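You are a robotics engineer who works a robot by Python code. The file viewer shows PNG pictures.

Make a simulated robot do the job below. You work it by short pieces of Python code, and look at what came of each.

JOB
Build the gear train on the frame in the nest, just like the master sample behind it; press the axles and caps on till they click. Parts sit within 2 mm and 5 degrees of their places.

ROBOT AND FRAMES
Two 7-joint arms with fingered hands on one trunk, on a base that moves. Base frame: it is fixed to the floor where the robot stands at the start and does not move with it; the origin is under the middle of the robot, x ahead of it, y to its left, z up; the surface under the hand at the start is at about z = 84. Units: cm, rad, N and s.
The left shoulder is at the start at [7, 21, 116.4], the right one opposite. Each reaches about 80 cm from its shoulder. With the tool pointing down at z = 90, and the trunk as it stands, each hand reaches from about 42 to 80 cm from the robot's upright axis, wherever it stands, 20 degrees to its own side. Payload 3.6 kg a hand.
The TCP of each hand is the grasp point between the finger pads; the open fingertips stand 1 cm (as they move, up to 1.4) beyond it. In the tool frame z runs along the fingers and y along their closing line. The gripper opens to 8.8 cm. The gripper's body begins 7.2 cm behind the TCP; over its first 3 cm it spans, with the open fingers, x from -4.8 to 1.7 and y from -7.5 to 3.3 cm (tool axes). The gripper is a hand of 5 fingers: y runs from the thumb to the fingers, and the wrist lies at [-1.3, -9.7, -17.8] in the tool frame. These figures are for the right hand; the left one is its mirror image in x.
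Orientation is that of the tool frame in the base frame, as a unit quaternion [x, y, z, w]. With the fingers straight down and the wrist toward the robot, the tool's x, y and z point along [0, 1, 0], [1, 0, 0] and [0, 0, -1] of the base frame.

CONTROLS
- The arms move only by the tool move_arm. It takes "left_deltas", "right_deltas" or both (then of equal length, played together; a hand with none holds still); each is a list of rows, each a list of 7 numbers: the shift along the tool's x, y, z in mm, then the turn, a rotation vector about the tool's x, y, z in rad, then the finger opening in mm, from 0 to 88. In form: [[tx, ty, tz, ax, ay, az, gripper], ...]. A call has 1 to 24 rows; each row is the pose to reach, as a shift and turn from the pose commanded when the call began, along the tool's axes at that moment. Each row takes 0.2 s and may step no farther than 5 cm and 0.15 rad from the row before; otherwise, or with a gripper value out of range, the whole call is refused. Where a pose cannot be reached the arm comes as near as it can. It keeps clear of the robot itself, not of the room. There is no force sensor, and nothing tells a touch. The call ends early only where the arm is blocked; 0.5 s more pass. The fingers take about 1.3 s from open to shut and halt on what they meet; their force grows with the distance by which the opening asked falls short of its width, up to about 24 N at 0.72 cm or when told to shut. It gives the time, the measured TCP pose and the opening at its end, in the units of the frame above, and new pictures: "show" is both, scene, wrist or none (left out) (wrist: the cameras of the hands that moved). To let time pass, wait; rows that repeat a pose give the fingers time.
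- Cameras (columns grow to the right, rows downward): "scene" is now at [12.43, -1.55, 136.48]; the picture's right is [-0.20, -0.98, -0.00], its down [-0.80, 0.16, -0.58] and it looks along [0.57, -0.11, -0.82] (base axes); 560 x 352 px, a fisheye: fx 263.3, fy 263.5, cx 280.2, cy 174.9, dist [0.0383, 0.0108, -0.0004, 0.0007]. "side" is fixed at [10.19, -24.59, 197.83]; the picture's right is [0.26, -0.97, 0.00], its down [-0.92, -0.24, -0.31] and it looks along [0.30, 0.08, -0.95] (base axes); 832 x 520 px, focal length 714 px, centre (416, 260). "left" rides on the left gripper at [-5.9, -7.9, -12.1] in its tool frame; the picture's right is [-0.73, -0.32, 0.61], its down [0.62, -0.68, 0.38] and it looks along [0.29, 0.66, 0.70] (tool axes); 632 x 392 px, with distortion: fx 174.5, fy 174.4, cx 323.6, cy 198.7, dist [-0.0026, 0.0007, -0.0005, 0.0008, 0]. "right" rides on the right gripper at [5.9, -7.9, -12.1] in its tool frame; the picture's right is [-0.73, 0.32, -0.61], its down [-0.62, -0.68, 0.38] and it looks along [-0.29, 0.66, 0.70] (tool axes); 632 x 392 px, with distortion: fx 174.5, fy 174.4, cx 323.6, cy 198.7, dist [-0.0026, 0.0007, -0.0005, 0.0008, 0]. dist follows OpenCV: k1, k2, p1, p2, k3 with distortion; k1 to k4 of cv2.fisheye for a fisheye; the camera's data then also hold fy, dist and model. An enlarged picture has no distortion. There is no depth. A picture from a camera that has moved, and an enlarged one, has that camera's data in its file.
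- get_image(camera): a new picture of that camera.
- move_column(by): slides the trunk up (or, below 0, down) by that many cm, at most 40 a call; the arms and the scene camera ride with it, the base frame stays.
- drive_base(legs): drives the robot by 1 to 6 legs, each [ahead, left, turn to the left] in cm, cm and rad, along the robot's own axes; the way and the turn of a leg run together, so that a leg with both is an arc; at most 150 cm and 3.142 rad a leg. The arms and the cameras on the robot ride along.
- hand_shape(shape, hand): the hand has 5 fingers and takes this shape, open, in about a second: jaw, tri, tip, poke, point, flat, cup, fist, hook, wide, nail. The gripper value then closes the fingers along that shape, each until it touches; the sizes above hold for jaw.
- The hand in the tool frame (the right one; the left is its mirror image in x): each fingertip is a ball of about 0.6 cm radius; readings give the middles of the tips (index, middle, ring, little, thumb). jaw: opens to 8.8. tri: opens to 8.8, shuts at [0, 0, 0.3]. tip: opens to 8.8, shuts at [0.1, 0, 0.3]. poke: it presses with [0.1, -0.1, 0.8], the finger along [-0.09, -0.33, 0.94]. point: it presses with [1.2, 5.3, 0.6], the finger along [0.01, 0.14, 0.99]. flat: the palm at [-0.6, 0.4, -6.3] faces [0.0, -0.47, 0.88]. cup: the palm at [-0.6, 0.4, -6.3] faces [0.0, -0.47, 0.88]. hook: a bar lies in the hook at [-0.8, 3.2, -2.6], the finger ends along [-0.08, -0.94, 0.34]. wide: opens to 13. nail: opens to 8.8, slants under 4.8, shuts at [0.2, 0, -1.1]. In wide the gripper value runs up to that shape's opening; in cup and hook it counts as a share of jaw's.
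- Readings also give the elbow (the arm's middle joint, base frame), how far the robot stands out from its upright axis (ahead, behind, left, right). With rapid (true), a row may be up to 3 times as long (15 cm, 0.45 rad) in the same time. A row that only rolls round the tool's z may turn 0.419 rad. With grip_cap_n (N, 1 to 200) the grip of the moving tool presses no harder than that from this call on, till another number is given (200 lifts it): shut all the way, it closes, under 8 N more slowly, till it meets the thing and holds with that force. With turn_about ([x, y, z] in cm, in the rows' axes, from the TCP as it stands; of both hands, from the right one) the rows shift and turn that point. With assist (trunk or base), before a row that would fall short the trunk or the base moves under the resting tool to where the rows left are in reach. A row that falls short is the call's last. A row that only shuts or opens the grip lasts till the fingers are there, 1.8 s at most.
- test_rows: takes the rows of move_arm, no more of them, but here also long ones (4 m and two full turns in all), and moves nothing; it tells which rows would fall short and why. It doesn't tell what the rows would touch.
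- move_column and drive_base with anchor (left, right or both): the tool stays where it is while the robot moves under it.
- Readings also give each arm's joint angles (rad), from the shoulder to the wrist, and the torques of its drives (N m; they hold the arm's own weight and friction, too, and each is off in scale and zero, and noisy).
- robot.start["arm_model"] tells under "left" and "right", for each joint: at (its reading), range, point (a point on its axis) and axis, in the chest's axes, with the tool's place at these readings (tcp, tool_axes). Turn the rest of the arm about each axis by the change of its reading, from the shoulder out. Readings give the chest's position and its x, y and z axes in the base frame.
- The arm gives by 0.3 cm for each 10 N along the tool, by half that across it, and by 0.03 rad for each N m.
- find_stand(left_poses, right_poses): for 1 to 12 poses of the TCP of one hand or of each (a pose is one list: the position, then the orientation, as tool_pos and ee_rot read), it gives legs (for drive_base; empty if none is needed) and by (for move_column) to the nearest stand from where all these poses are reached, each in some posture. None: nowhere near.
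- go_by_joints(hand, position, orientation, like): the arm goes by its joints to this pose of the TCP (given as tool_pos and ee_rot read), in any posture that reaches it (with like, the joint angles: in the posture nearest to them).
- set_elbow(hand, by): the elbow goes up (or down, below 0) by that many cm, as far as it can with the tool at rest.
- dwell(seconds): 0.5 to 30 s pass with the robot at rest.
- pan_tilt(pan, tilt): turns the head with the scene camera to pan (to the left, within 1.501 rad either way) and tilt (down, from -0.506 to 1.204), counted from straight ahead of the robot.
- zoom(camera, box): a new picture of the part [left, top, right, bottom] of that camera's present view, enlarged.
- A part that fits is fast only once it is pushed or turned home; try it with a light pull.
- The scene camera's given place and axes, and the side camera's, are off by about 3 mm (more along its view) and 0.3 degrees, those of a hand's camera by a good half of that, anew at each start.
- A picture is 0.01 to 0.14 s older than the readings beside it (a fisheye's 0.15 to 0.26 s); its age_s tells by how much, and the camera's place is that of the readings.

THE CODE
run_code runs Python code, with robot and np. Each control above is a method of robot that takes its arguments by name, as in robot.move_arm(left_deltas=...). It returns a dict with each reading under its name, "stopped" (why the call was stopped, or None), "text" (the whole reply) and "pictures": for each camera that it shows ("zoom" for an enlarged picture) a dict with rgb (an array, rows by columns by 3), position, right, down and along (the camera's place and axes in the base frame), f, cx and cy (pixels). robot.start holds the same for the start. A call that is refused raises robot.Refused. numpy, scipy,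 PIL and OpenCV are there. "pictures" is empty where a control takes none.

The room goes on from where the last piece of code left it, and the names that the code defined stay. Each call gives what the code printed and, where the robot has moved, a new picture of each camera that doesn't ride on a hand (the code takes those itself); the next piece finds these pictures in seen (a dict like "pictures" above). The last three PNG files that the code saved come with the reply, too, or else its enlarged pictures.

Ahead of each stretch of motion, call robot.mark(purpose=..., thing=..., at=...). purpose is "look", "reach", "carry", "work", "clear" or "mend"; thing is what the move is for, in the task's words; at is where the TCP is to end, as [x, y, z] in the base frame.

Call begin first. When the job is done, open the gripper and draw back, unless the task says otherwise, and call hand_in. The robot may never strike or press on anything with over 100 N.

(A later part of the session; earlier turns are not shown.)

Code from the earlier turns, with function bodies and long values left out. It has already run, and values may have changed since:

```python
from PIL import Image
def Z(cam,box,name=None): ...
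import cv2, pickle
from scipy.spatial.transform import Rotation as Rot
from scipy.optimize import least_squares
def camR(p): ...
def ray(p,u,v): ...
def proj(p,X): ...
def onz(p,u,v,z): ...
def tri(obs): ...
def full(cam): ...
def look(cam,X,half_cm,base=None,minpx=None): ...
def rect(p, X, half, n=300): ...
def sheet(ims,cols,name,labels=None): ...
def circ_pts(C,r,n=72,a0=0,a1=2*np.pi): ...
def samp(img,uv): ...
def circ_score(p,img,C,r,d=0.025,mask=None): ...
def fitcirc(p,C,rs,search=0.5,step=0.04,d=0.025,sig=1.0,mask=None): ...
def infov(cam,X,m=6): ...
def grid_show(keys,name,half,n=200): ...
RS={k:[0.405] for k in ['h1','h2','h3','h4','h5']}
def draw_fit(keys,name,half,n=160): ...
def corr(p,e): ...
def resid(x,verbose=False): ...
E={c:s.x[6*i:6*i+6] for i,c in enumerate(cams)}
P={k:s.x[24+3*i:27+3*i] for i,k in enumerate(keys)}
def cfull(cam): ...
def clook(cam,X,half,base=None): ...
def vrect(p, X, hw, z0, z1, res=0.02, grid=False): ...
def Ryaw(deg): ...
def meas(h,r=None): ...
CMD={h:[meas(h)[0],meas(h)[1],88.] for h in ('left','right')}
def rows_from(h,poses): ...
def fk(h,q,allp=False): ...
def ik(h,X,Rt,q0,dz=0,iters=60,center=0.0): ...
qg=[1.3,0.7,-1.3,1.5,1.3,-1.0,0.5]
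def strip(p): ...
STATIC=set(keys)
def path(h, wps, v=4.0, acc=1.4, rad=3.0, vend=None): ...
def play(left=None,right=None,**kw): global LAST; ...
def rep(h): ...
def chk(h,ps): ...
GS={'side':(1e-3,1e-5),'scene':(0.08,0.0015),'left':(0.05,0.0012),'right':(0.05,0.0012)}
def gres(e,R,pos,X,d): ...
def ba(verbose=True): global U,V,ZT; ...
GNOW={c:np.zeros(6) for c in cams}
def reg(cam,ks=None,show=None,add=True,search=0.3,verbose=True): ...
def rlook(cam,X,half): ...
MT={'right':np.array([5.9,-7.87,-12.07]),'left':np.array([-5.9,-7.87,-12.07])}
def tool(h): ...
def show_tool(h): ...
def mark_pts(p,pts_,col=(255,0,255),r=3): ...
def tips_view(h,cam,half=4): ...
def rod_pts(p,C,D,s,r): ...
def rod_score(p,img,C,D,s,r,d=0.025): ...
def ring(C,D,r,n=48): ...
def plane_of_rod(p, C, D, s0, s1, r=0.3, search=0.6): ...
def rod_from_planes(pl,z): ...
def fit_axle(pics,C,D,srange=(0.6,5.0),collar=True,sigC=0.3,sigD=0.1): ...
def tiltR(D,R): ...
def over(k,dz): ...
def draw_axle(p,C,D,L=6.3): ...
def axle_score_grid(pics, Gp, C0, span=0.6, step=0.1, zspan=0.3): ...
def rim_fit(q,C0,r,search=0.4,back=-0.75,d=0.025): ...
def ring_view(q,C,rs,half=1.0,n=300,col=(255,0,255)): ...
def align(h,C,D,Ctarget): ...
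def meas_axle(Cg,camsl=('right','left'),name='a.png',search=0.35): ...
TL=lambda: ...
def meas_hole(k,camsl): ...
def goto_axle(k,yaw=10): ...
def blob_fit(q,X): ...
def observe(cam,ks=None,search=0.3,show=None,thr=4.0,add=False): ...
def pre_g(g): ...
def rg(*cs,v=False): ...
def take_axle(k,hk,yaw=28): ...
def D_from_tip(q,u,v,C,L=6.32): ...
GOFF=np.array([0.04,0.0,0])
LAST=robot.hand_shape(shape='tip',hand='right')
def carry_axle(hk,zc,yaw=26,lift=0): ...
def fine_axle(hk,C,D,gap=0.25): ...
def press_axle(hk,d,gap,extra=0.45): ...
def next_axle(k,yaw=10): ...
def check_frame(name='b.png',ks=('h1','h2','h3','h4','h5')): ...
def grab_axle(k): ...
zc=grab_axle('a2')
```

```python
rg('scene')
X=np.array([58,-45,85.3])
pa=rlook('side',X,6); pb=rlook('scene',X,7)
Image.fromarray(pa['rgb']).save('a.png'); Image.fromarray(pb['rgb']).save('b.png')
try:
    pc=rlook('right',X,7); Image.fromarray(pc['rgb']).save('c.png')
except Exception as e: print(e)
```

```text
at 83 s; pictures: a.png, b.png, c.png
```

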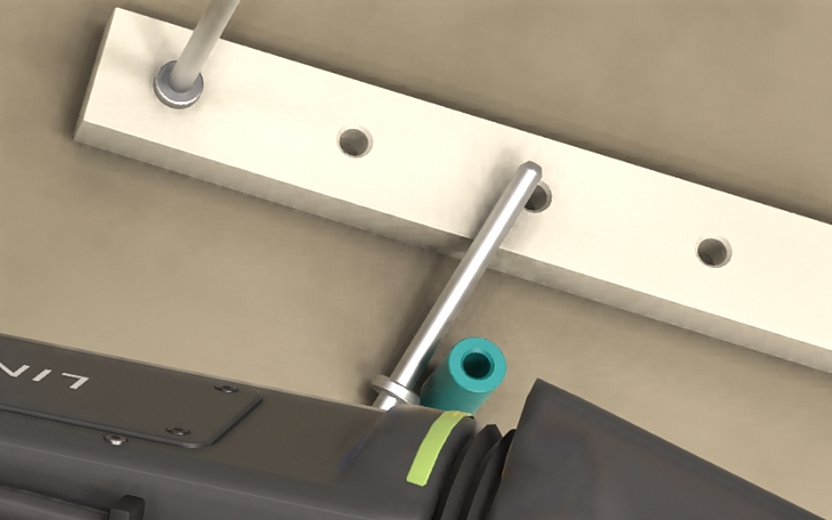

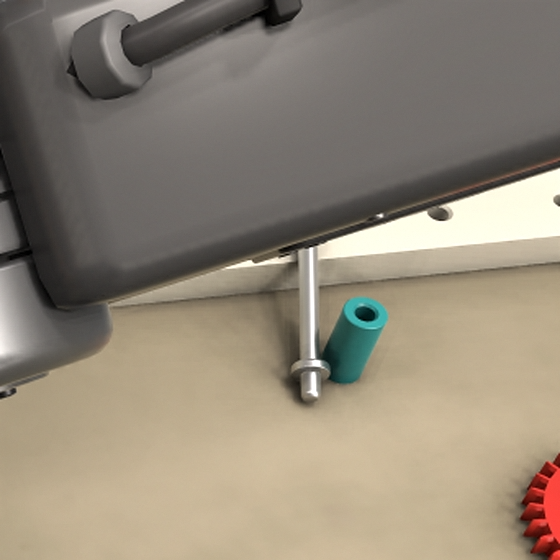

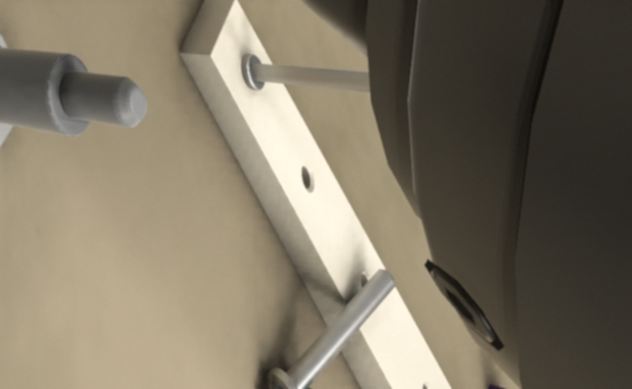

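```python
T,res=tri([(pa,532,168),(pc,387,276)]); print(T,res)
Cl,res=tri([(pa,398,388),(pb,311,366),(pc,285,381)]); print(Cl,res,np.linalg.norm(T-Cl))
Dl=(T-Cl)/np.linalg.norm(T-Cl); print(Dl,'elev',np.degrees(np.arcsin(Dl[2])),'az',np.degrees(np.arctan2(Dl[1],Dl[0])))
for cc in ('side','scene'):
    q=rlook(cc,P['teB'],2); print(fitcirc(q,P['teB'],RS['teB'],search=0.6)[0]-P['teB'])
sheet([draw_axle(pa,Cl,Dl),draw_axle(pb,Cl,Dl)],2,'a.png')
CH=np.array(LAST['chest position']); CR=np.array(LAST['chest axes']).T
az=np.degrees(np.arctan2(Dl[1],Dl[0])); el=np.degrees(np.arcsin(Dl[2])); Gp=Cl+Dl*3.1
def Rroll(yaw,roll): return Ryaw(yaw)@Rot.from_euler('y',roll,degrees=True).as_matrix()
qn=np.array(LAST['right_joint angles'])
for yaw in (az+90,az-90):
  for roll in (-45,-30,-15,0,15,30,45):
    Rk=Rroll(yaw,roll); dt=Rk.T@Dl; ang=np.degrees(np.arctan2(dt[0],-dt[2]))
    if abs(ang)>80: continue
    for dz in (0,-10):
        q,e,mg,el_=ik('right',Gp,Rk,qg,dz,150,0.3); print('pick',round(yaw),roll,dz,'rod angle',round(ang),q.round(2),round(e,3),round(mg,2))
for roll in (-70,-55,-40,40,55,70):
  for yaw in (0,30,60,86):
    Rk=Rroll(yaw,roll); q,e,mg,el_=ik('right',P['h4']+[0,0,4],Rk,qg,0,150,0.3); dt=Rk.T@[0,0,1]
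    print('place',yaw,roll,'rod angle',round(np.degrees(np.arctan2(dt[0],-dt[2]))),q.round(2),round(e,3),round(mg,2),el_.round(0))
```

```text
[ 60.684 -47.092  86.33 ] [0.017 0.017]
[ 55.029 -45.304  84.608] [0.093 0.08  0.108] 6.176188186154555
[ 0.916 -0.289  0.279] elev 16.190507416469682 az -17.544881867339043
[-0.1  -0.35  0.  ]
[-0.101 -0.352  0.   ]
pick 72 0 0 rod angle -74 [ 1.1   0.99 -1.24  1.1   2.02 -1.2  -1.36] 0.0 0.22
pick 72 0 -10 rod angle -74 [ 1.42  1.08 -1.45  1.22  2.11 -1.28 -1.23] 0.0 0.13
pick 72 15 0 rod angle -59 [ 1.25  0.77 -1.44  0.64  2.19 -1.41 -1.43] 0.087 0.0
pick 72 15 -10 rod angle -59 [ 1.5   0.88 -1.61  0.84  2.29 -1.41 -1.26] 0.154 0.0
pick 72 30 0 rod angle -44 [ 1.26  0.67 -1.4   0.43  2.17 -1.37 -1.35] 0.483 0.04
pick 72 30 -10 rod angle -44 [ 1.5   0.51 -1.35  0.03  2.06 -1.41 -1.42] 0.647 0.0
pick 72 45 0 rod angle -29 [ 1.24  0.62 -1.24  0.33  2.   -1.41 -1.22] 0.707 0.0
pick 72 45 -10 rod angle -29 [ 1.44  0.67 -1.31  0.33  2.06 -1.41 -1.11] 0.9 0.0
pick -108 -45 0 rod angle 29 [ 1.45  0.27 -2.12  0.38  1.63 -1.41  1.6 ] 0.796 0.0
pick -108 -45 -10 rod angle 29 [ 1.55  0.1  -2.05  0.03  1.51 -1.41  1.32] 1.038 0.0
pick -108 -30 0 rod angle 44 [ 1.42  0.24 -2.01  0.29  1.47 -1.41  1.7 ] 0.624 0.0
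pick -108 -30 -10 rod angle 44 [ 1.74  0.3  -2.38  0.56  1.87 -1.41  1.75] 0.722 0.0
pick -108 -15 0 rod angle 59 [ 1.65  0.45 -2.36  0.93  1.75 -1.41  2.18] 0.245 0.0
pick -108 -15 -10 rod angle 59 [ 1.92  0.46 -2.49  1.06  1.88 -1.41  2.14] 0.354 0.0
pick -108 0 0 rod angle 74 [ 1.73  0.58 -2.35  1.27  1.54 -1.41  2.54] 0.084 0.0
pick -108 0 -10 rod angle 74 [ 2.02  0.57 -2.49  1.37  1.7  -1.41  2.47] 0.161 0.0
place 0 -70 rod angle -70 [ 1.91 -0.4  -2.57  1.62  1.5  -1.41  1.5 ] 0.298 0.0 [ 37. -18. 124.]
place 30 -70 rod angle -70 [ 1.99 -0.4  -2.57  2.02  1.   -1.41  1.64] 0.251 0.0 [ 36. -18. 126.]
place 60 -70 rod angle -70 [-0.11  0.19 -0.66  2.28 -0.59 -0.95 -0.74] 0.0 0.23 [  9. -35.  86.]
place 86 -70 rod angle -70 [ 0.36  0.85 -1.04  2.33 -0.26 -0.71 -0.31] 0.0 0.19 [ 19. -53.  97.]
place 0 -55 rod angle -55 [ 2.01 -0.35 -2.5   1.77  1.45 -1.41  1.65] 0.095 0.0 [ 36. -19. 126.]
place 30 -55 rod angle -55 [ 2.04 -0.23 -2.52  2.11  0.89 -1.41  1.68] 0.056 0.0 [ 37. -23. 128.]
place 60 -55 rod angle -55 [-0.05  0.09 -0.55  2.33 -0.29 -1.19 -0.86] 0.0 0.18 [ 11. -33.  86.]
place 86 -55 rod angle -55 [ 0.6   0.89 -1.13  2.34  0.17 -0.83 -0.31] 0.0 0.17 [ 23. -53. 100.]
place 0 -40 rod angle -40 [ 2.05 -0.17 -2.43  1.91  1.32 -1.37  1.79] 0.0 0.04 [ 38. -24. 129.]
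place 30 -40 rod angle -40 [ 1.99  0.07 -2.4   2.19  0.76 -1.37  1.61] 0.0 0.04 [ 39. -32. 127.]
place 60 -40 rod angle -40 [ 1.21  0.74 -1.67  2.33  0.24 -1.3   0.48] 0.0 0.12 [ 33. -50. 108.]
place 86 -40 rod angle -40 [ 0.88  0.91 -1.27  2.29  0.57 -0.86 -0.26] 0.0 0.22 [ 27. -54. 104.]
place 0 40 rod angle 40 [ 0.64  0.95 -1.    2.23  0.61 -0.84  1.48] 0.0 0.29 [ 23. -55. 102.]
place 30 40 rod angle 40 [ 0.81  0.92 -1.06  1.94  1.51 -0.76  0.45] 0.0 0.57 [ 26. -54. 104.]
place 60 40 rod angle 40 [ 1.04  0.76 -1.22  1.58  2.03 -1.1  -0.27] 0.0 0.32 [ 31. -50. 105.]
place 86 40 rod angle 40 [ 1.3   0.55 -1.55  1.25  2.32 -1.39 -0.72] 0.0 0.03 [ 37. -45. 109.]
place 0 55 rod angle 55 [ 0.34  0.91 -0.74  2.16  0.77 -0.58  1.31] 0.0 0.35 [ 19. -54.  98.]
place 30 55 rod angle 55 [ 0.54  0.81 -0.75  1.81  1.76 -0.86  0.22] 0.0 0.55 [ 23. -52.  99.]
place 60 55 rod angle 55 [ 0.97  0.68 -1.17  1.38  2.22 -1.24 -0.32] 0.0 0.17 [ 32. -48. 103.]
place 86 55 rod angle 55 [ 1.25  0.41 -1.54  0.95  2.45 -1.41 -0.72] 0.259 0.0 [ 38. -41. 108.]
place 0 70 rod angle 70 [ 0.32  0.96 -0.82  2.06  1.03 -0.22  1.18] 0.0 0.46 [ 18. -55.  99.]
place 30 70 rod angle 70 [ 0.39  0.67 -0.55  1.67  1.94 -0.99  0.09] 0.0 0.43 [ 22. -49.  95.]
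place 60 70 rod angle 70 [ 0.92  0.59 -1.12  1.18  2.38 -1.4  -0.33] 0.0 0.02 [ 32. -46. 101.]
place 86 70 rod angle 70 [ 1.21  0.13 -1.25  0.23  2.24 -1.41 -0.77] 0.872 0.0 [ 39. -32. 107.]
at 83 s; pictures: a.png
```

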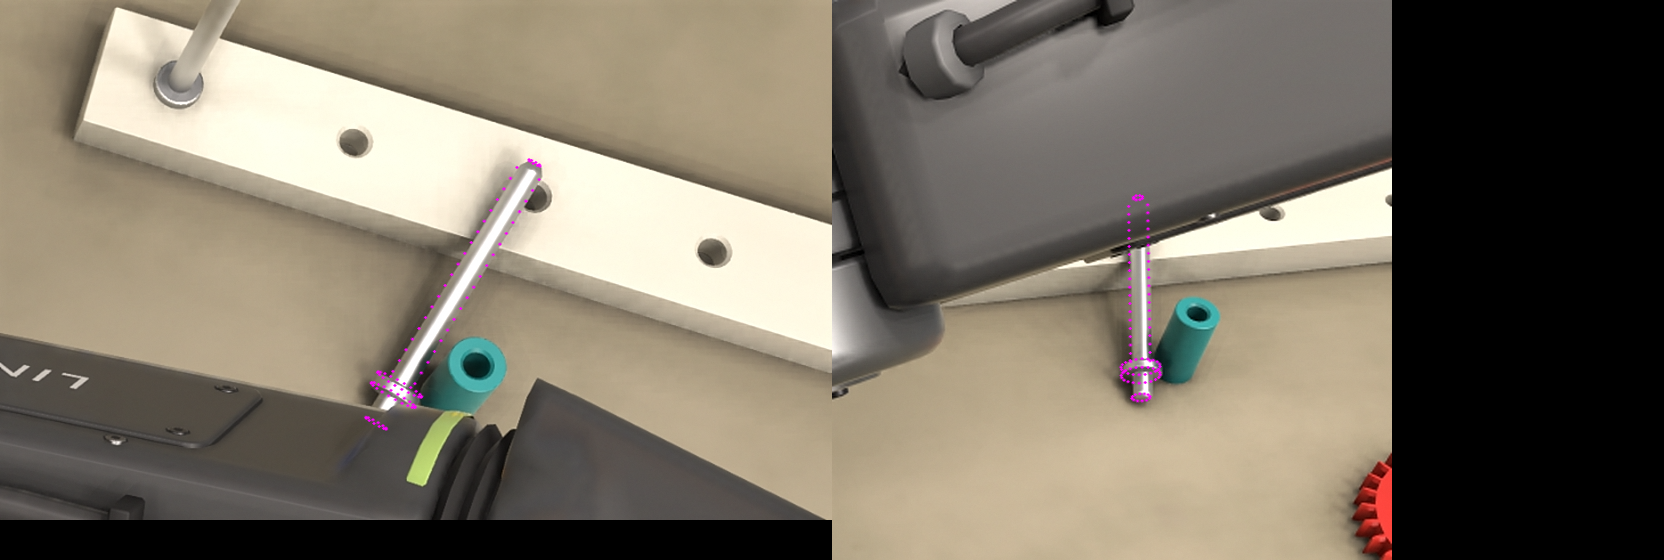

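```python
P['teB']=P['teB']+[-0.1,-0.35,0]
Cl=np.array([55.03,-45.27,84.66]); Dl=(T-Cl)/np.linalg.norm(T-Cl); az=np.degrees(np.arctan2(Dl[1],Dl[0])); print(Dl,az)
Gp=Cl+Dl*2.8
for roll in (4,8,12):
    Rk=Rroll(az+90,roll); tgt=Gp-Rk@[0.04,-0.06,0.27]
    c=CMD['right']
    pr=path('right',[(c[0]+[0,0,5.5],c[1],15),(tgt+[0,0,10],Rk,15),(tgt,Rk,15)],v=4,acc=1.2); print(roll,len(pr),chk('right',pr))
Rk=Rroll(az+90,8); tgt=Gp-Rk@[0.04,-0.06,0.27]
im=rect(pa,np.array([57.5,-46,85.5]),4,640)
for t in ([0.05,1.3,0.3],[0,-1.42,0.27]):
    X=tgt+Rk@t; cv2.circle(im,(int(320-(X[1]+46)*80),int(320-(X[0]-57.5)*80)),48,(255,0,255),1,cv2.LINE_AA)
X=P['teB']; cv2.circle(im,(int(320-(X[1]+46)*80),int(320-(X[0]-57.5)*80)),56,(0,0,255),1,cv2.LINE_AA)
Image.fromarray(im).save('a.png')
```

```text
[ 0.916 -0.295  0.271] -17.864742385776644
4 15 True
8 15 True
12 15 True
at 83 s; pictures: scene, side, a.png
```

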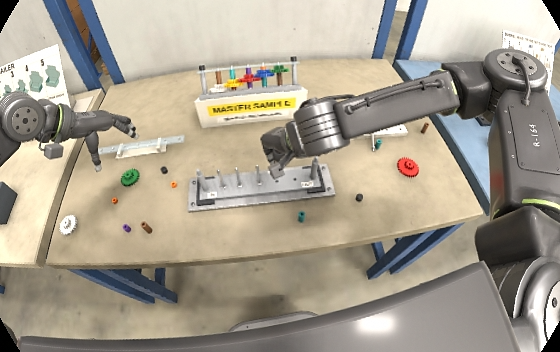

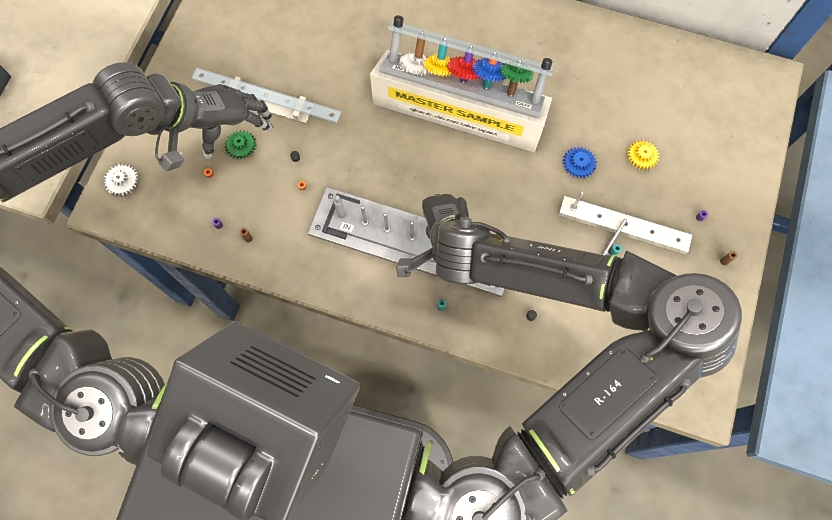

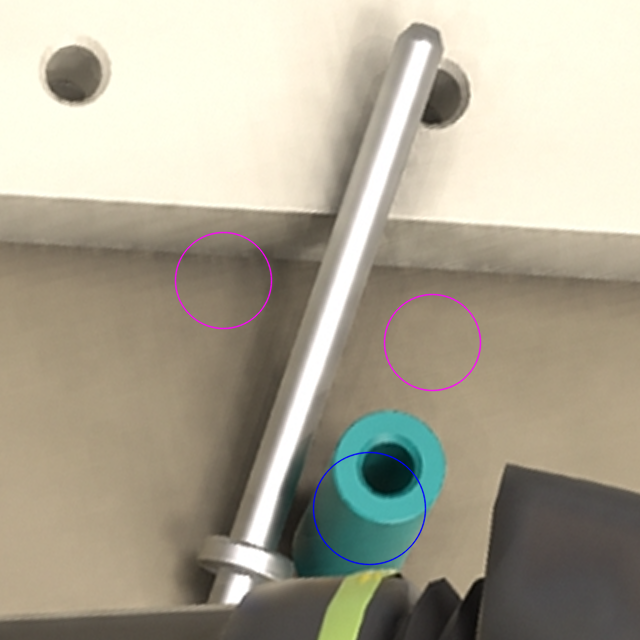

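```python
Gp=Cl+Dl*2.65; Rk=Rroll(az+90,12); tgt=Gp-Rk@[0.04,-0.06,0.27]
c=CMD['right']
pr=path('right',[(c[0]+[0,0,6],c[1],12),(tgt+[0,0,11],Rk,16),(tgt+[0,0,2.0],Rk,16)],v=4,acc=1.2); print(len(pr),chk('right',pr))
robot.mark(purpose='mend',thing='axle',at=tgt.tolist())
play(right=pr+pr[-1:])
print(LAST['right_fingertips'])
rg('right','scene',v=True); p,R=show_tool('right')
ps_={cc:rlook(cc,Cl+Dl*2.8,4.2) for cc in ('right','scene','side')}
for cc,n in zip(ps_,'abc'):
    q=dict(ps_[cc]); q['rgb']=draw_axle(q,Cl,Dl); Image.fromarray(q['rgb']).save(n+'.png')
```

```text
15 True
right t 86.1 pos [ 57.4  -46.14  87.71] err [-0.167 -0.115  0.077] rot err [-0.     0.002 -0.001] open 1.73 q [ 1.48  0.9  -1.85  0.91  2.44 -1.31 -1.4 ] chest z 116.26
[[0.07, 1.39, 0.35], [-0.75, -0.22, -3.95], [-2.03, -0.56, -4.61], [-3.03, -0.68, -5.16], [-0.14, -1.37, 0.17]]
right reg ['a1', 'capB', 'red', 'teA', 'teB'] G world [0.062 0.053 0.054] [ 0.028 -0.021 -0.007] max 0.026
scene reg ['a1', 'b1', 'b2', 'b3', 'b4', 'blue', 'brA', 'brB', 'capA', 'capB', 'green', 'orA', 'orB', 'puA', 'puB', 'red', 'teA', 'teB', 'white', 'yellow'] G world [ 0.01  -0.052 -0.014] [ 0.051  0.016 -0.007] max 0.017
right cam-tool [ 57.527 -46.057  87.689] minus cmd [-0.04  -0.032  0.056] minus reading [ 0.127  0.083 -0.021] rot [-0.001 -0.001 -0.001]
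at 86 s; pictures: scene, side, a.png, b.png, c.png
```

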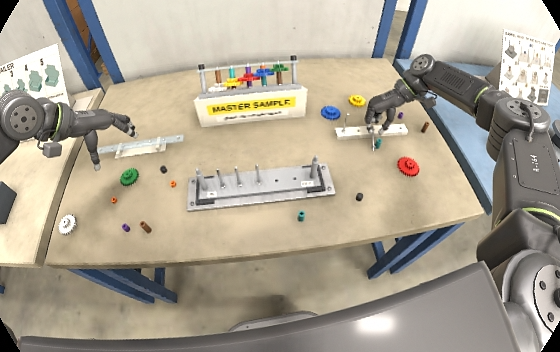

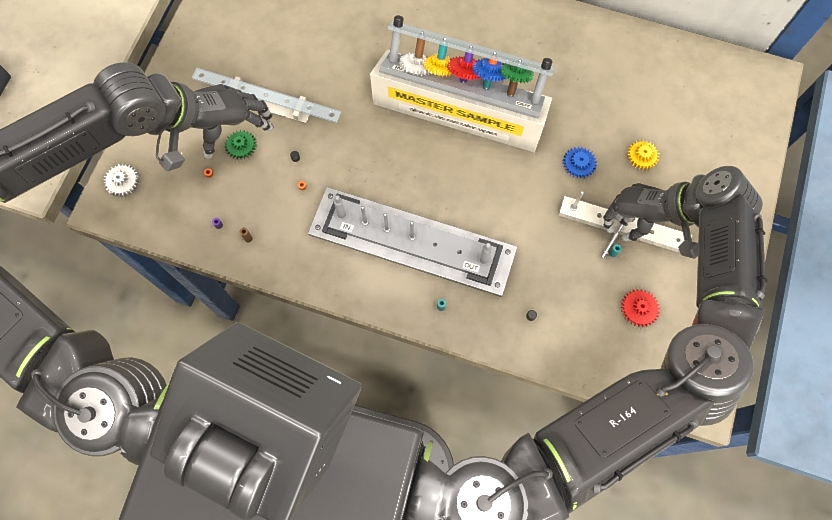

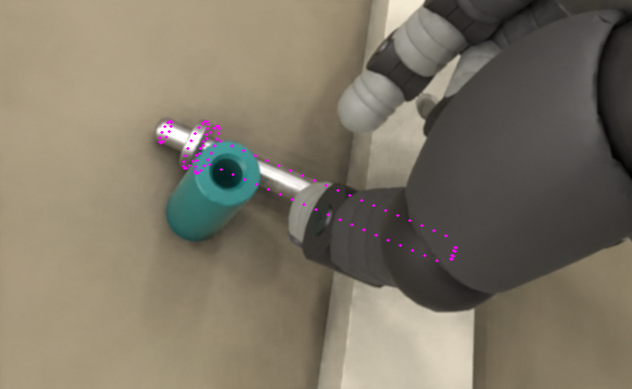

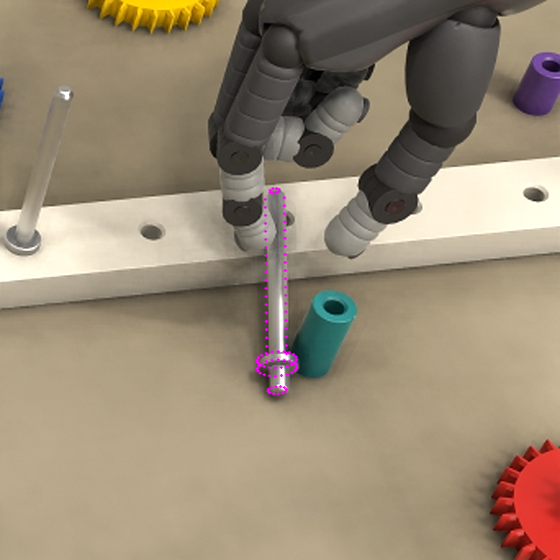

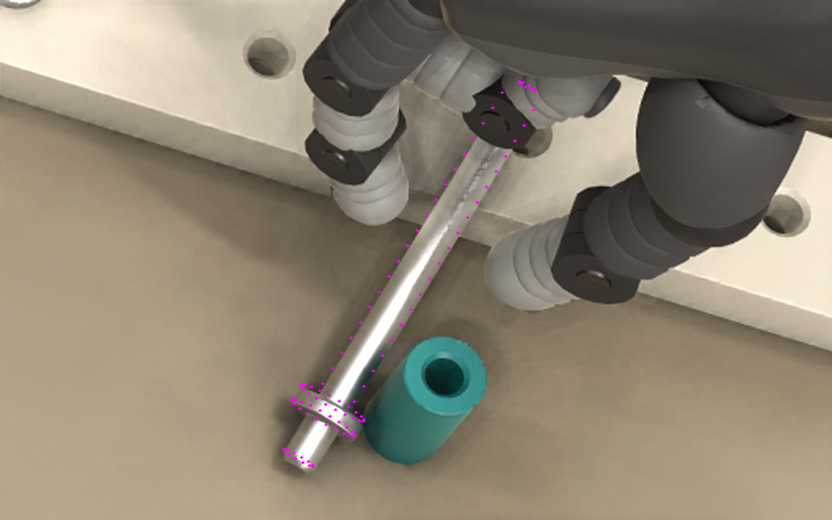

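```python
c=CMD['right']; off=p-c[0]
pr=path('right',[(tgt-off,Rk,16)],v=0.8,acc=0.6)
play(right=pr+pr[-1:])
print(LAST['right_fingertips'])
rg('right','scene'); p,R=show_tool('right'); print('rod point in tool',R.T@(Gp-p))
for cc,n in zip(('right','scene','side'),'abc'): Image.fromarray(tips_view('right',cc,3)).save(n+'.png')
```

```text
right t 87.4 pos [ 57.62 -46.03  85.53] err [ 0.013 -0.037 -0.047] rot err [-0.     0.002 -0.001] open 1.73 q [ 1.42  0.87 -1.83  0.87  2.45 -1.29 -1.44] chest z 116.26
[[0.07, 1.39, 0.35], [-0.75, -0.22, -3.95], [-2.03, -0.56, -4.61], [-3.03, -0.68, -5.16], [-0.14, -1.37, 0.17]]
right cam-tool [ 57.625 -45.95   85.582] minus cmd [0.017 0.042 0.005] minus reading [0.005 0.08  0.052] rot [-0.003 -0.    -0.001]
rod point in tool [ 0.082 -0.148  0.227]
at 87 s; pictures: scene, side, a.png, b.png, c.png
```

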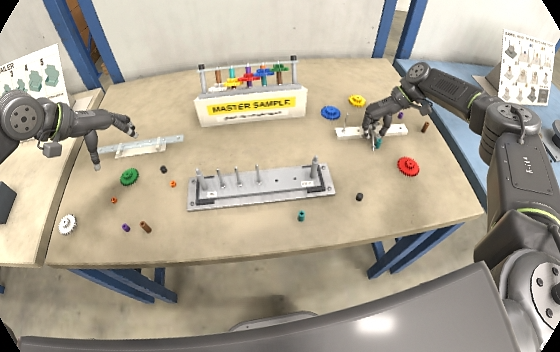

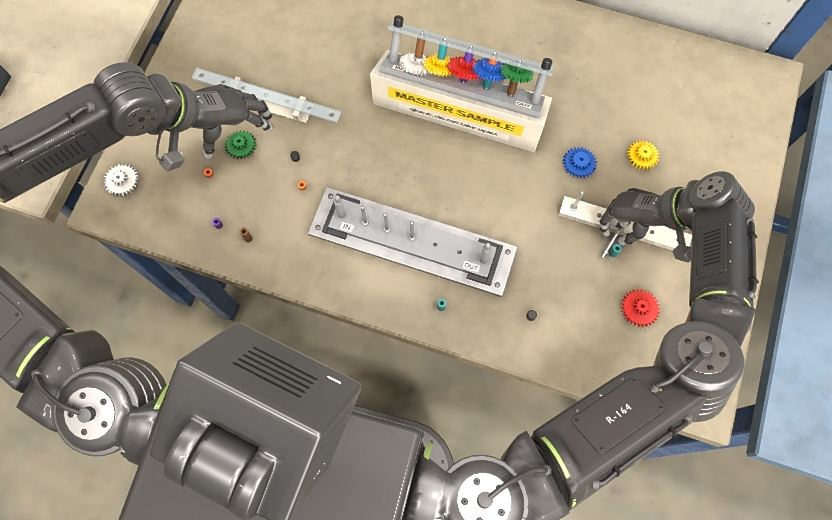

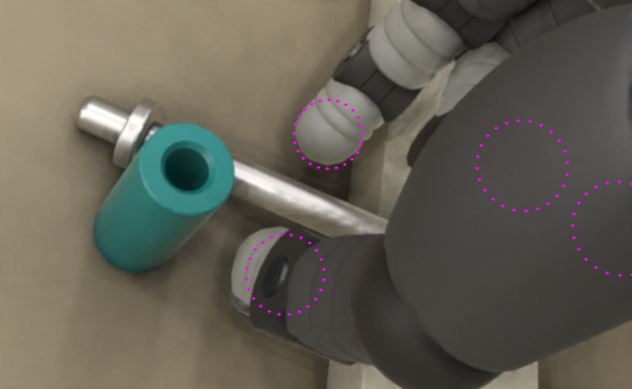

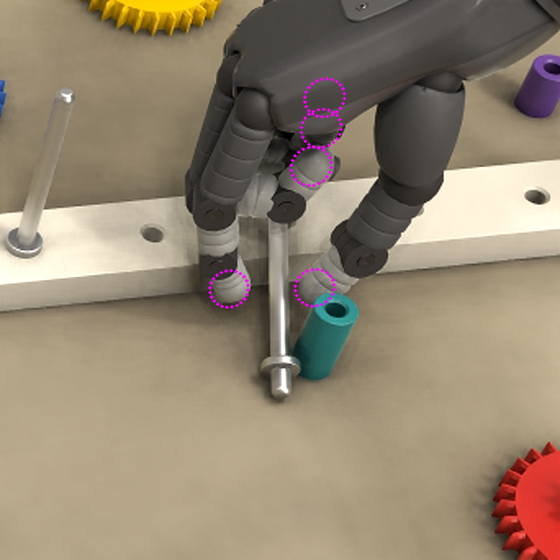

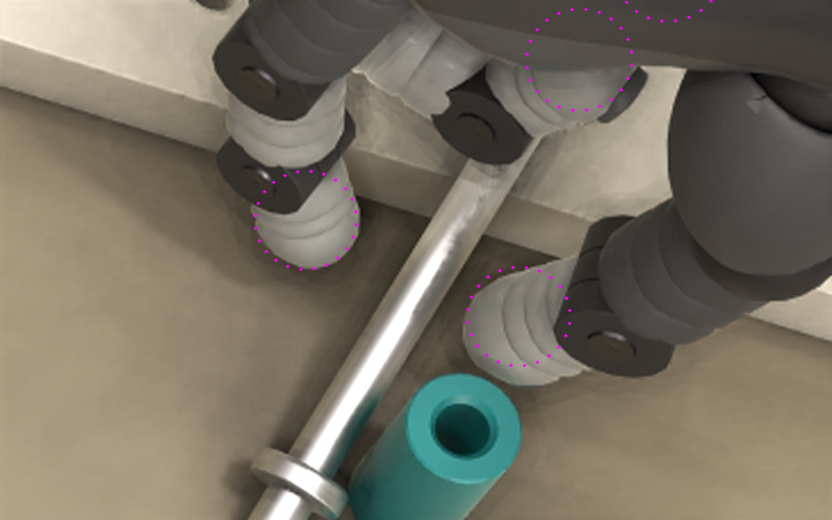

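```python
c=CMD['right']
play(right=[(c[0],c[1],0)],grip_cap_n=5)
print(LAST['right_fingertips'])
ft=np.array(LAST['right_fingertips'])
if ft[0,1]-ft[4,1]>1.1:
    pr=path('right',[(c[0]+Rk@[0,0.35,0]+[0,0,1.0],c[1],0),(c[0]+Rk@[0,0.6,0]+[0,0,3.5],c[1],0)],v=0.9,acc=0.6,rad=0.5)
    play(right=pr+pr[-1:]); print(LAST['right_fingertips'])
rg('right','scene'); p2,R2=show_tool('right')
Ct=R.T@(Cl-Dl*0.08-p)+[0,0.1,0]; Dt=R.T@Dl; print(Ct,Dt)
for cc,n in zip(('right','scene','side'),'abc'): Image.fromarray(draw_axle(rlook(cc,p2,4.2),p2+R2@Ct,R2@Dt)).save(n+'.png')
```

```text
right t 89.0 pos [ 57.62 -46.03  85.51] err [ 0.013 -0.037 -0.067] rot err [-0.002  0.002 -0.001] open 0.53 q [ 1.42  0.87 -1.83  0.87  2.45 -1.29 -1.44] chest z 116.26
[[0.16, 0.7, 0.37], [-0.72, -0.31, -4.5], [-2.12, -0.62, -5.13], [-3.05, -0.73, -5.63], [-0.01, -0.73, 0.18]]
right t 90.7 pos [ 57.85 -45.47  89.21] err [ 0.058 -0.049  0.133] rot err [-0.002  0.002 -0.001] open 0.53 q [ 1.49  0.9  -1.83  0.93  2.43 -1.31 -1.37] chest z 116.77
[[0.16, 0.7, 0.37], [-0.75, -0.3, -4.73], [-2.07, -0.51, -5.27], [-3.16, -0.58, -5.87], [-0.01, -0.73, 0.18]]
right cam-tool [ 57.847 -45.424  89.036] minus cmd [ 0.055 -0.002 -0.042] minus reading [-0.003  0.046 -0.174] rot [-0.004 -0.001 -0.001]
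[ 2.5   -0.048  1.494] [-0.886  0.    -0.464]
at 91 s; pictures: scene, side, a.png, b.png, c.png
```

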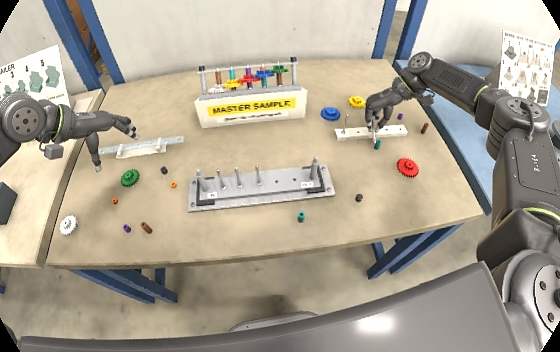

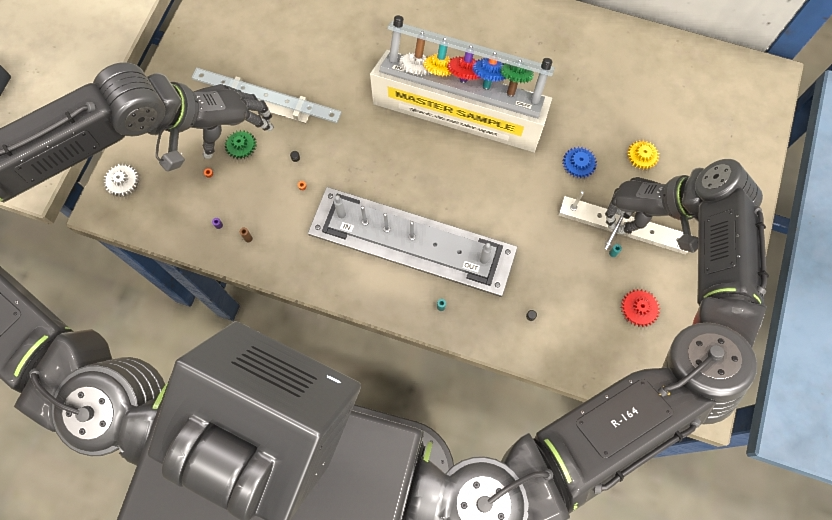

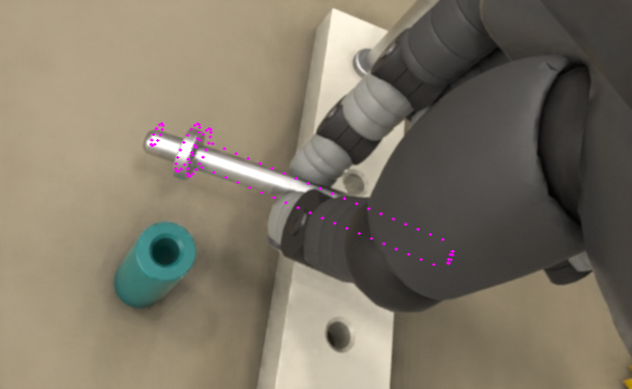

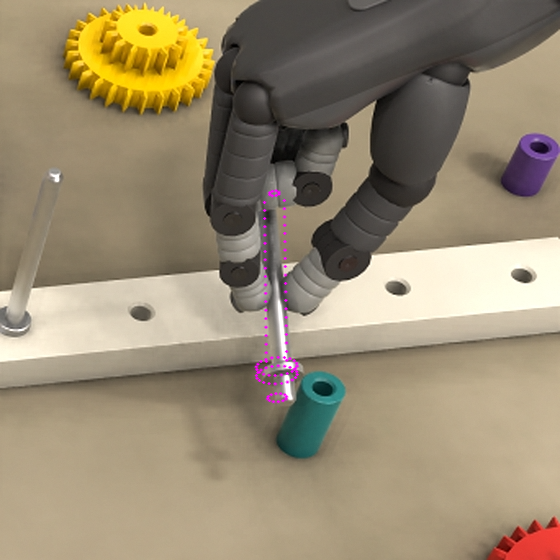

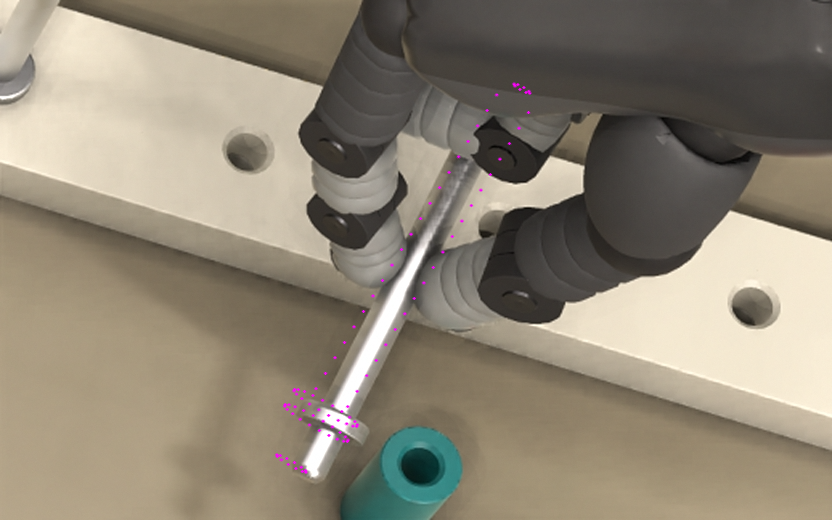

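```python
ps_={cc:rlook(cc,p2,4.2) for cc in ('right','scene','side')}
Pe,res=tri([(ps_['right'],147,141),(ps_['side'],313,472)]); print(R2.T@(Pe-p2),res)
Cm,res=tri([(ps_['right'],187,154),(ps_['side'],336,423)]); print(R2.T@(Cm-p2),res)
Gq=p2+R2@[0.06,-0.05,0.25]; D=(Gq-Cm)/np.linalg.norm(Gq-Cm); print(np.linalg.norm(Cm-Pe))
C,D=fit_axle([ps_['right'],ps_['side']],Cm+0.125*D,D,(0.4,2.0),sigC=0.1); 
Ct=R2.T@(C-p2); Dt=R2.T@D; print(Ct,Dt)
sheet([draw_axle(ps_[cc],C,D) for cc in ('right','side')],2,'a.png')
def pose_for(Ct,Dt,Ctar,yaw):
    R_=Rroll(yaw,-np.degrees(np.arctan2(-Dt[0],-Dt[2]))); R_=tiltR(R_@Dt,np.eye(3)).T@R_
    return Ctar-R_@Ct,R_
CH=np.array(LAST['chest position']); CR=np.array(LAST['chest axes']).T
for yaw in (70,80,90,100):
    pp,RR=pose_for(Ct,Dt,P['h4']+[0,0,2.2],yaw); c=CMD['right']
    pr=path('right',[(np.array([55,-43,98]),c[1],0),(pp+[0,0,9],RR,0),(pp,RR,0)],v=3.5,acc=1.0)
    q,e,mg,el_=ik('right',pp,RR,[0.5,0.9,-1.1,2.3,0,-0.8,-0.3],0,150,0.3)
    print(yaw,len(pr),chk('right',pr),q.round(2),mg.round(2),el_.round(0),'cam',(pp+RR@MT['right']).round(1),'wrist',(pp+RR@[-1.3,-9.7,-17.8]).round(1))
```

```text
[ 3.602 -0.434  1.771] [0.034 0.034]
[ 2.749 -0.323  1.395] [0.014 0.014]
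0.9385690349592065
[ 2.563 -0.271  1.479] [-0.917  0.078 -0.391]
TEST right hand would fall short: row 16, 17, 18 (row 16: joint 4 at its end (1 is at the shoulder); short by 1.5 cm and 0.087 rad; another posture of the arm reaches the last pose; with assist the robot looks for a place from which the rows are in reach)
70 22 False [-0.04  0.4  -0.66  2.36 -0.32 -0.9  -0.67] 0.15 [ 11. -42.  88.] cam [ 32.7 -20.1  90.2] wrist [ 29.5 -21.7  98.9]
TEST right hand would fall short: row 16, 17 (row 16: joint 4 at its end (1 is at the shoulder); short by 1.9 cm and 0.105 rad; another posture of the arm reaches the last pose; with assist the robot looks for a place from which the rows are in reach)
80 21 False [ 0.18  0.71 -0.84  2.37 -0.21 -0.8  -0.43] 0.15 [ 16. -50.  93.] cam [ 33.3 -22.8  90.2] wrist [ 30.5 -24.9  98.9]
90 22 True [ 0.33  0.89 -0.95  2.34 -0.08 -0.6  -0.37] 0.17 [ 18. -54.  97.] cam [ 34.5 -25.3  90.2] wrist [ 32.  -27.8  98.9]
100 22 True [ 0.45  1.   -1.02  2.29  0.15 -0.37 -0.51] 0.22 [ 20. -56. 101.] cam [ 36.  -27.6  90.2] wrist [ 34.  -30.5  98.9]
at 91 s; pictures: scene, side, a.png
```

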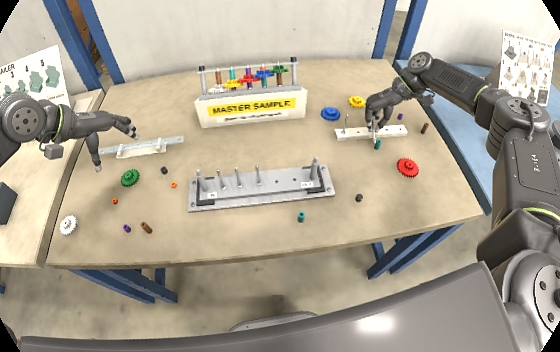

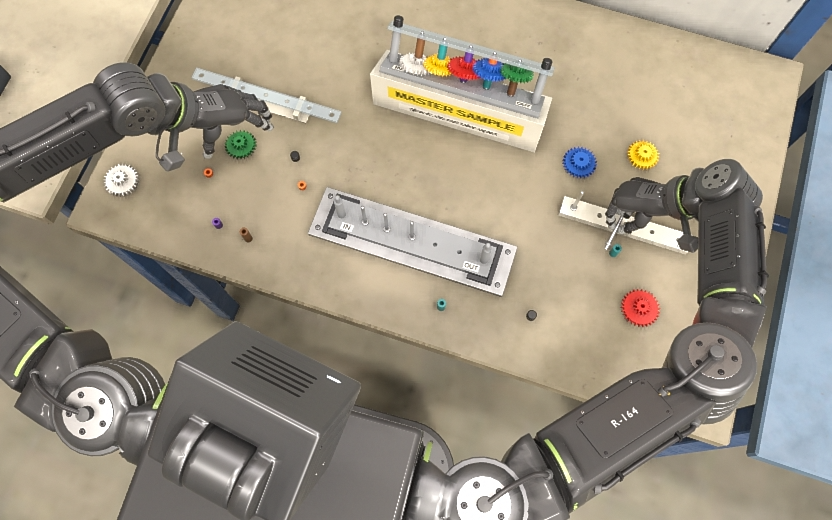

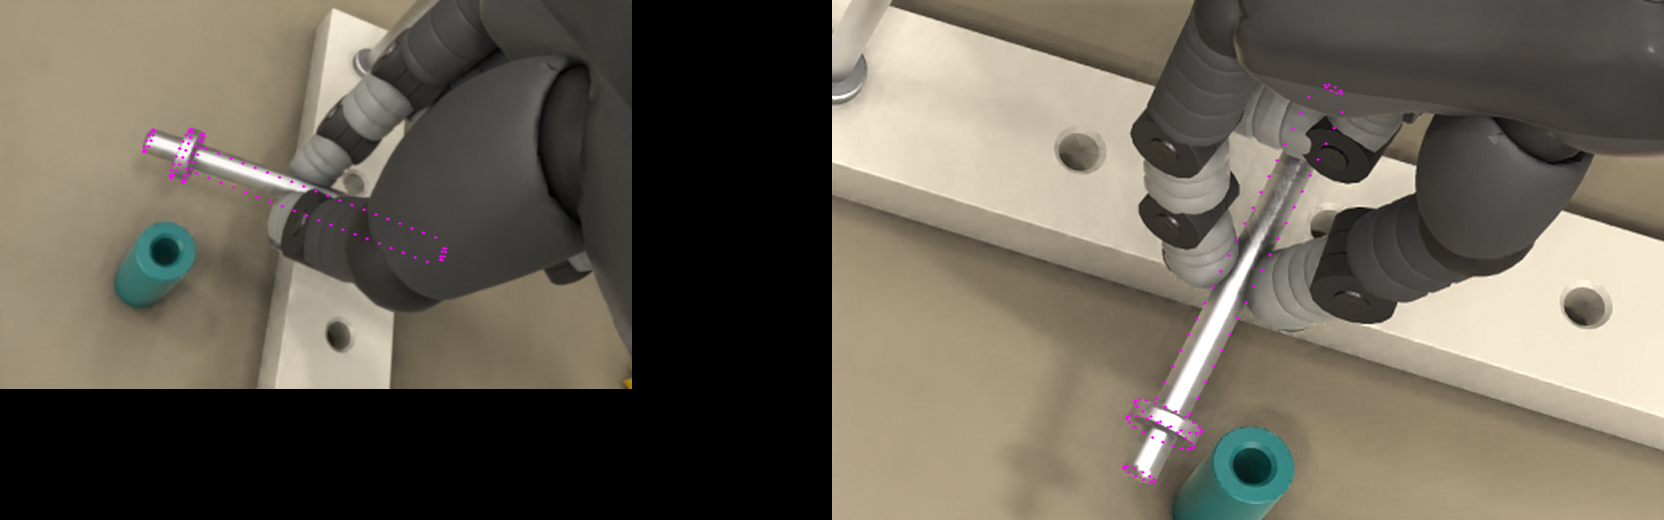

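```python
Ct=np.array([2.6,-0.3,1.38]); Dt=np.array([-0.907,0.095,-0.41]); Dt/=np.linalg.norm(Dt)
pp,RR=pose_for(Ct,Dt,P['h4']+[0,0,2.2],92); c=CMD['right']
pr=path('right',[(np.array([55.5,-43,98]),c[1],0),(pp+[0,0,8.5],RR,0),(pp,RR,0)],v=3.3,acc=1.0)
print(len(pr))
if chk('right',pr):
    robot.mark(purpose='carry',thing='axle',at=pp.tolist())
    play(right=pr+pr[-1:]); print(LAST['right_fingertips'],LAST['right_elbow'])
    rg('right','left','scene',v=True); p,R=show_tool('right')
    C=p+R@Ct; D=R@Dt
    ps_={cc:rlook(cc,C+D*1.5,4.5) for cc in ('right','left','scene','side')}
    sheet([draw_axle(ps_[cc],C,D) for cc in ps_],2,'a.png',list(ps_))
```

```text
22
right t 95.5 pos [ 48.1  -17.36  91.6 ] err [0.043 0.189 0.121] rot err [ 0.004 -0.003  0.   ] open 0.54 q [ 1.03  1.02 -1.7   2.35 -0.44 -0.65  0.32] chest z 116.46
[[0.08, 0.66, 0.31], [-0.75, -0.3, -4.73], [-2.07, -0.51, -5.27], [-3.16, -0.58, -5.87], [-0.01, -0.73, 0.18]] [25.75, -56.06, 106.62]
right no landmarks
left reg ['b1', 'b2', 'brA', 'capA', 'orA', 'orB', 'puA', 'teA'] G world [-0.049 -0.025 -0.037] [-0.054  0.056  0.06 ] max 0.033
scene reg ['a1', 'b1', 'b2', 'blue', 'brA', 'brB', 'capA', 'green', 'orA', 'orB', 'puA', 'puB', 'red', 'teA', 'teB', 'white', 'yellow'] G world [ 0.017 -0.039 -0.018] [ 0.044  0.029 -0.006] max 0.007
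right cam-tool [ 48.033 -17.572  91.538] minus cmd [-0.024 -0.023  0.058] minus reading [-0.067 -0.212 -0.062] rot [ 0.002 -0.004  0.   ]
at 95 s; pictures: scene, side, a.png
```

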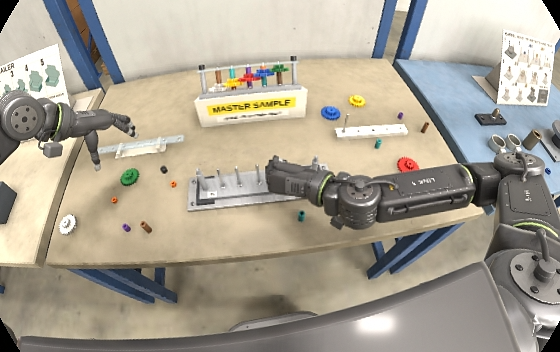

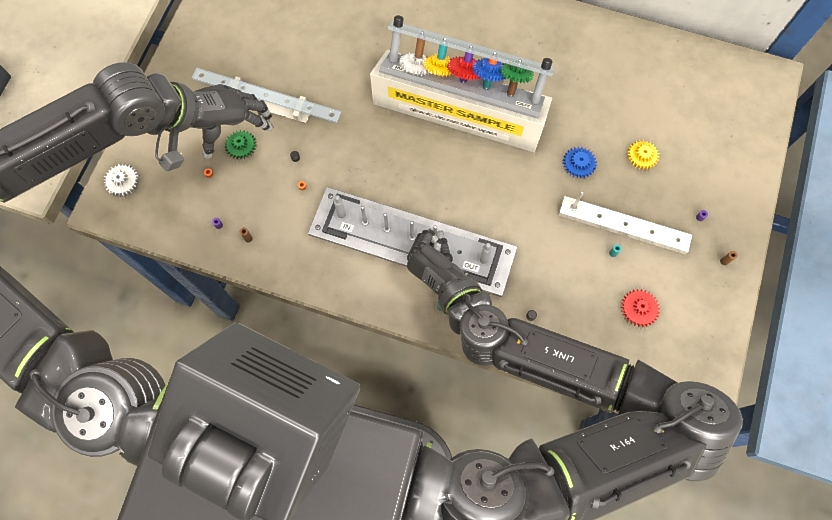

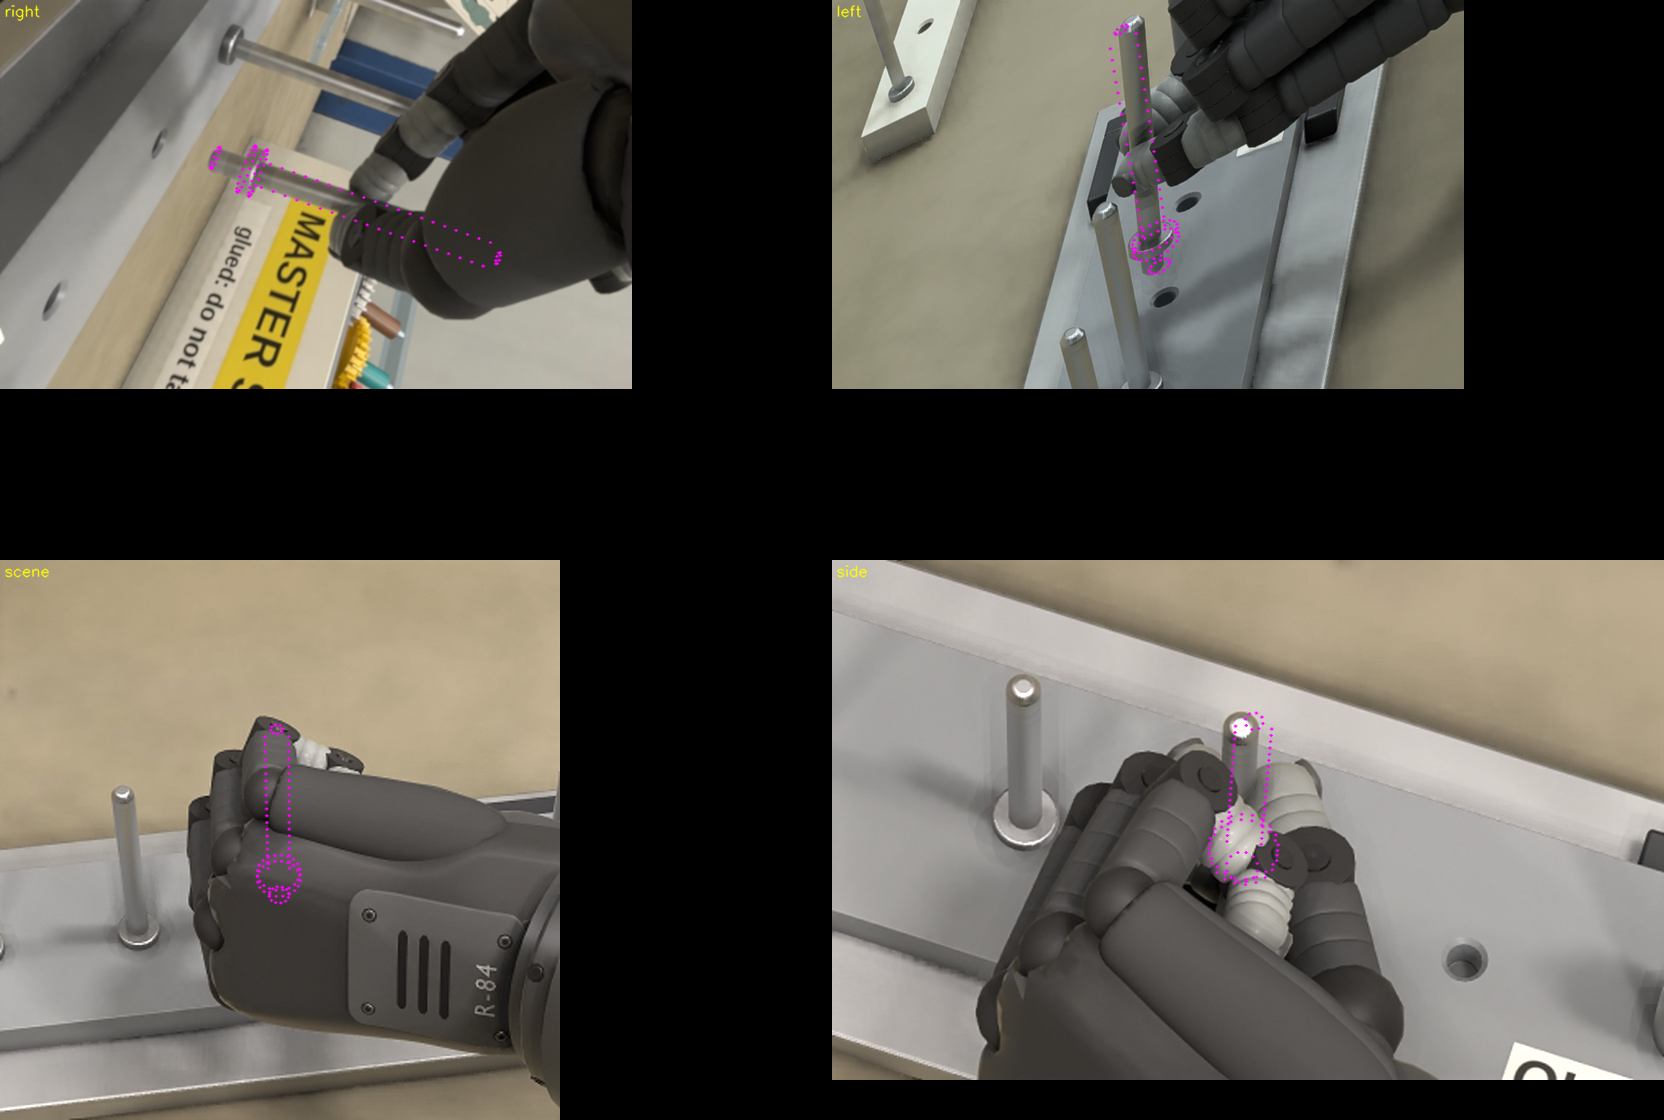

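```python
def reg_manual(cam,raws):
    g=dict(cam=cam,obs={k:(strip(q),np.array(uv,float)) for k,(q,uv) in raws.items()})
    R_,pos,kk,d,sg=pre_g(g); X=np.array([P[k] for k in kk]); a,b=GS[cam]
    s=least_squares(lambda G:np.r_[(gres(E[cam]+G,R_,pos,X,d)/0.02).ravel(),G[:3]/a,G[3:]/b],np.zeros(6))
    GNOW[cam]=s.x; print('G',R_.T@s.x[:3],np.linalg.norm(gres(E[cam]+s.x,R_,pos,X,d),axis=1))
reg('right',['h4','h5'],add=False,search=0.3)
T,res=tri([(ps_['side'],409,168),(ps_['left'],302,19)]); print('tip',T,res,T-P['h4'])
q=rlook('left',C,2.2); Cc,sc=rim_fit(q,C,[0.56],search=0.4); qr=rlook('right',C,3)
Cm,res=tri([(q,*proj(q,Cc)),(rlook('right',C+D*1.5,4.5),259,173)]); print(Cm,res,Cm-P['h4'],np.linalg.norm(T-Cm))
C=Cm; D=(T-C)/np.linalg.norm(T-C); print(D)
vs=[]
for cc in ('right','left'):
    q=rlook(cc,C-[0,0,0.5],3); q['rgb']=draw_axle(q,C,D); vs.append(vrect(q,P['h4'],1.5,85.5,91,0.01,True))
sheet(vs,2,'a.png')
```

```text
right no landmarks
tip [ 47.913 -17.426  95.097] [0.043 0.043] [-0.331  0.135  8.77 ]
[ 48.324 -17.541  88.623] [0.039 0.039] [0.08  0.021 2.296] 6.488027950940241
[-0.063  0.018  0.998]
at 95 s; pictures: a.png
```

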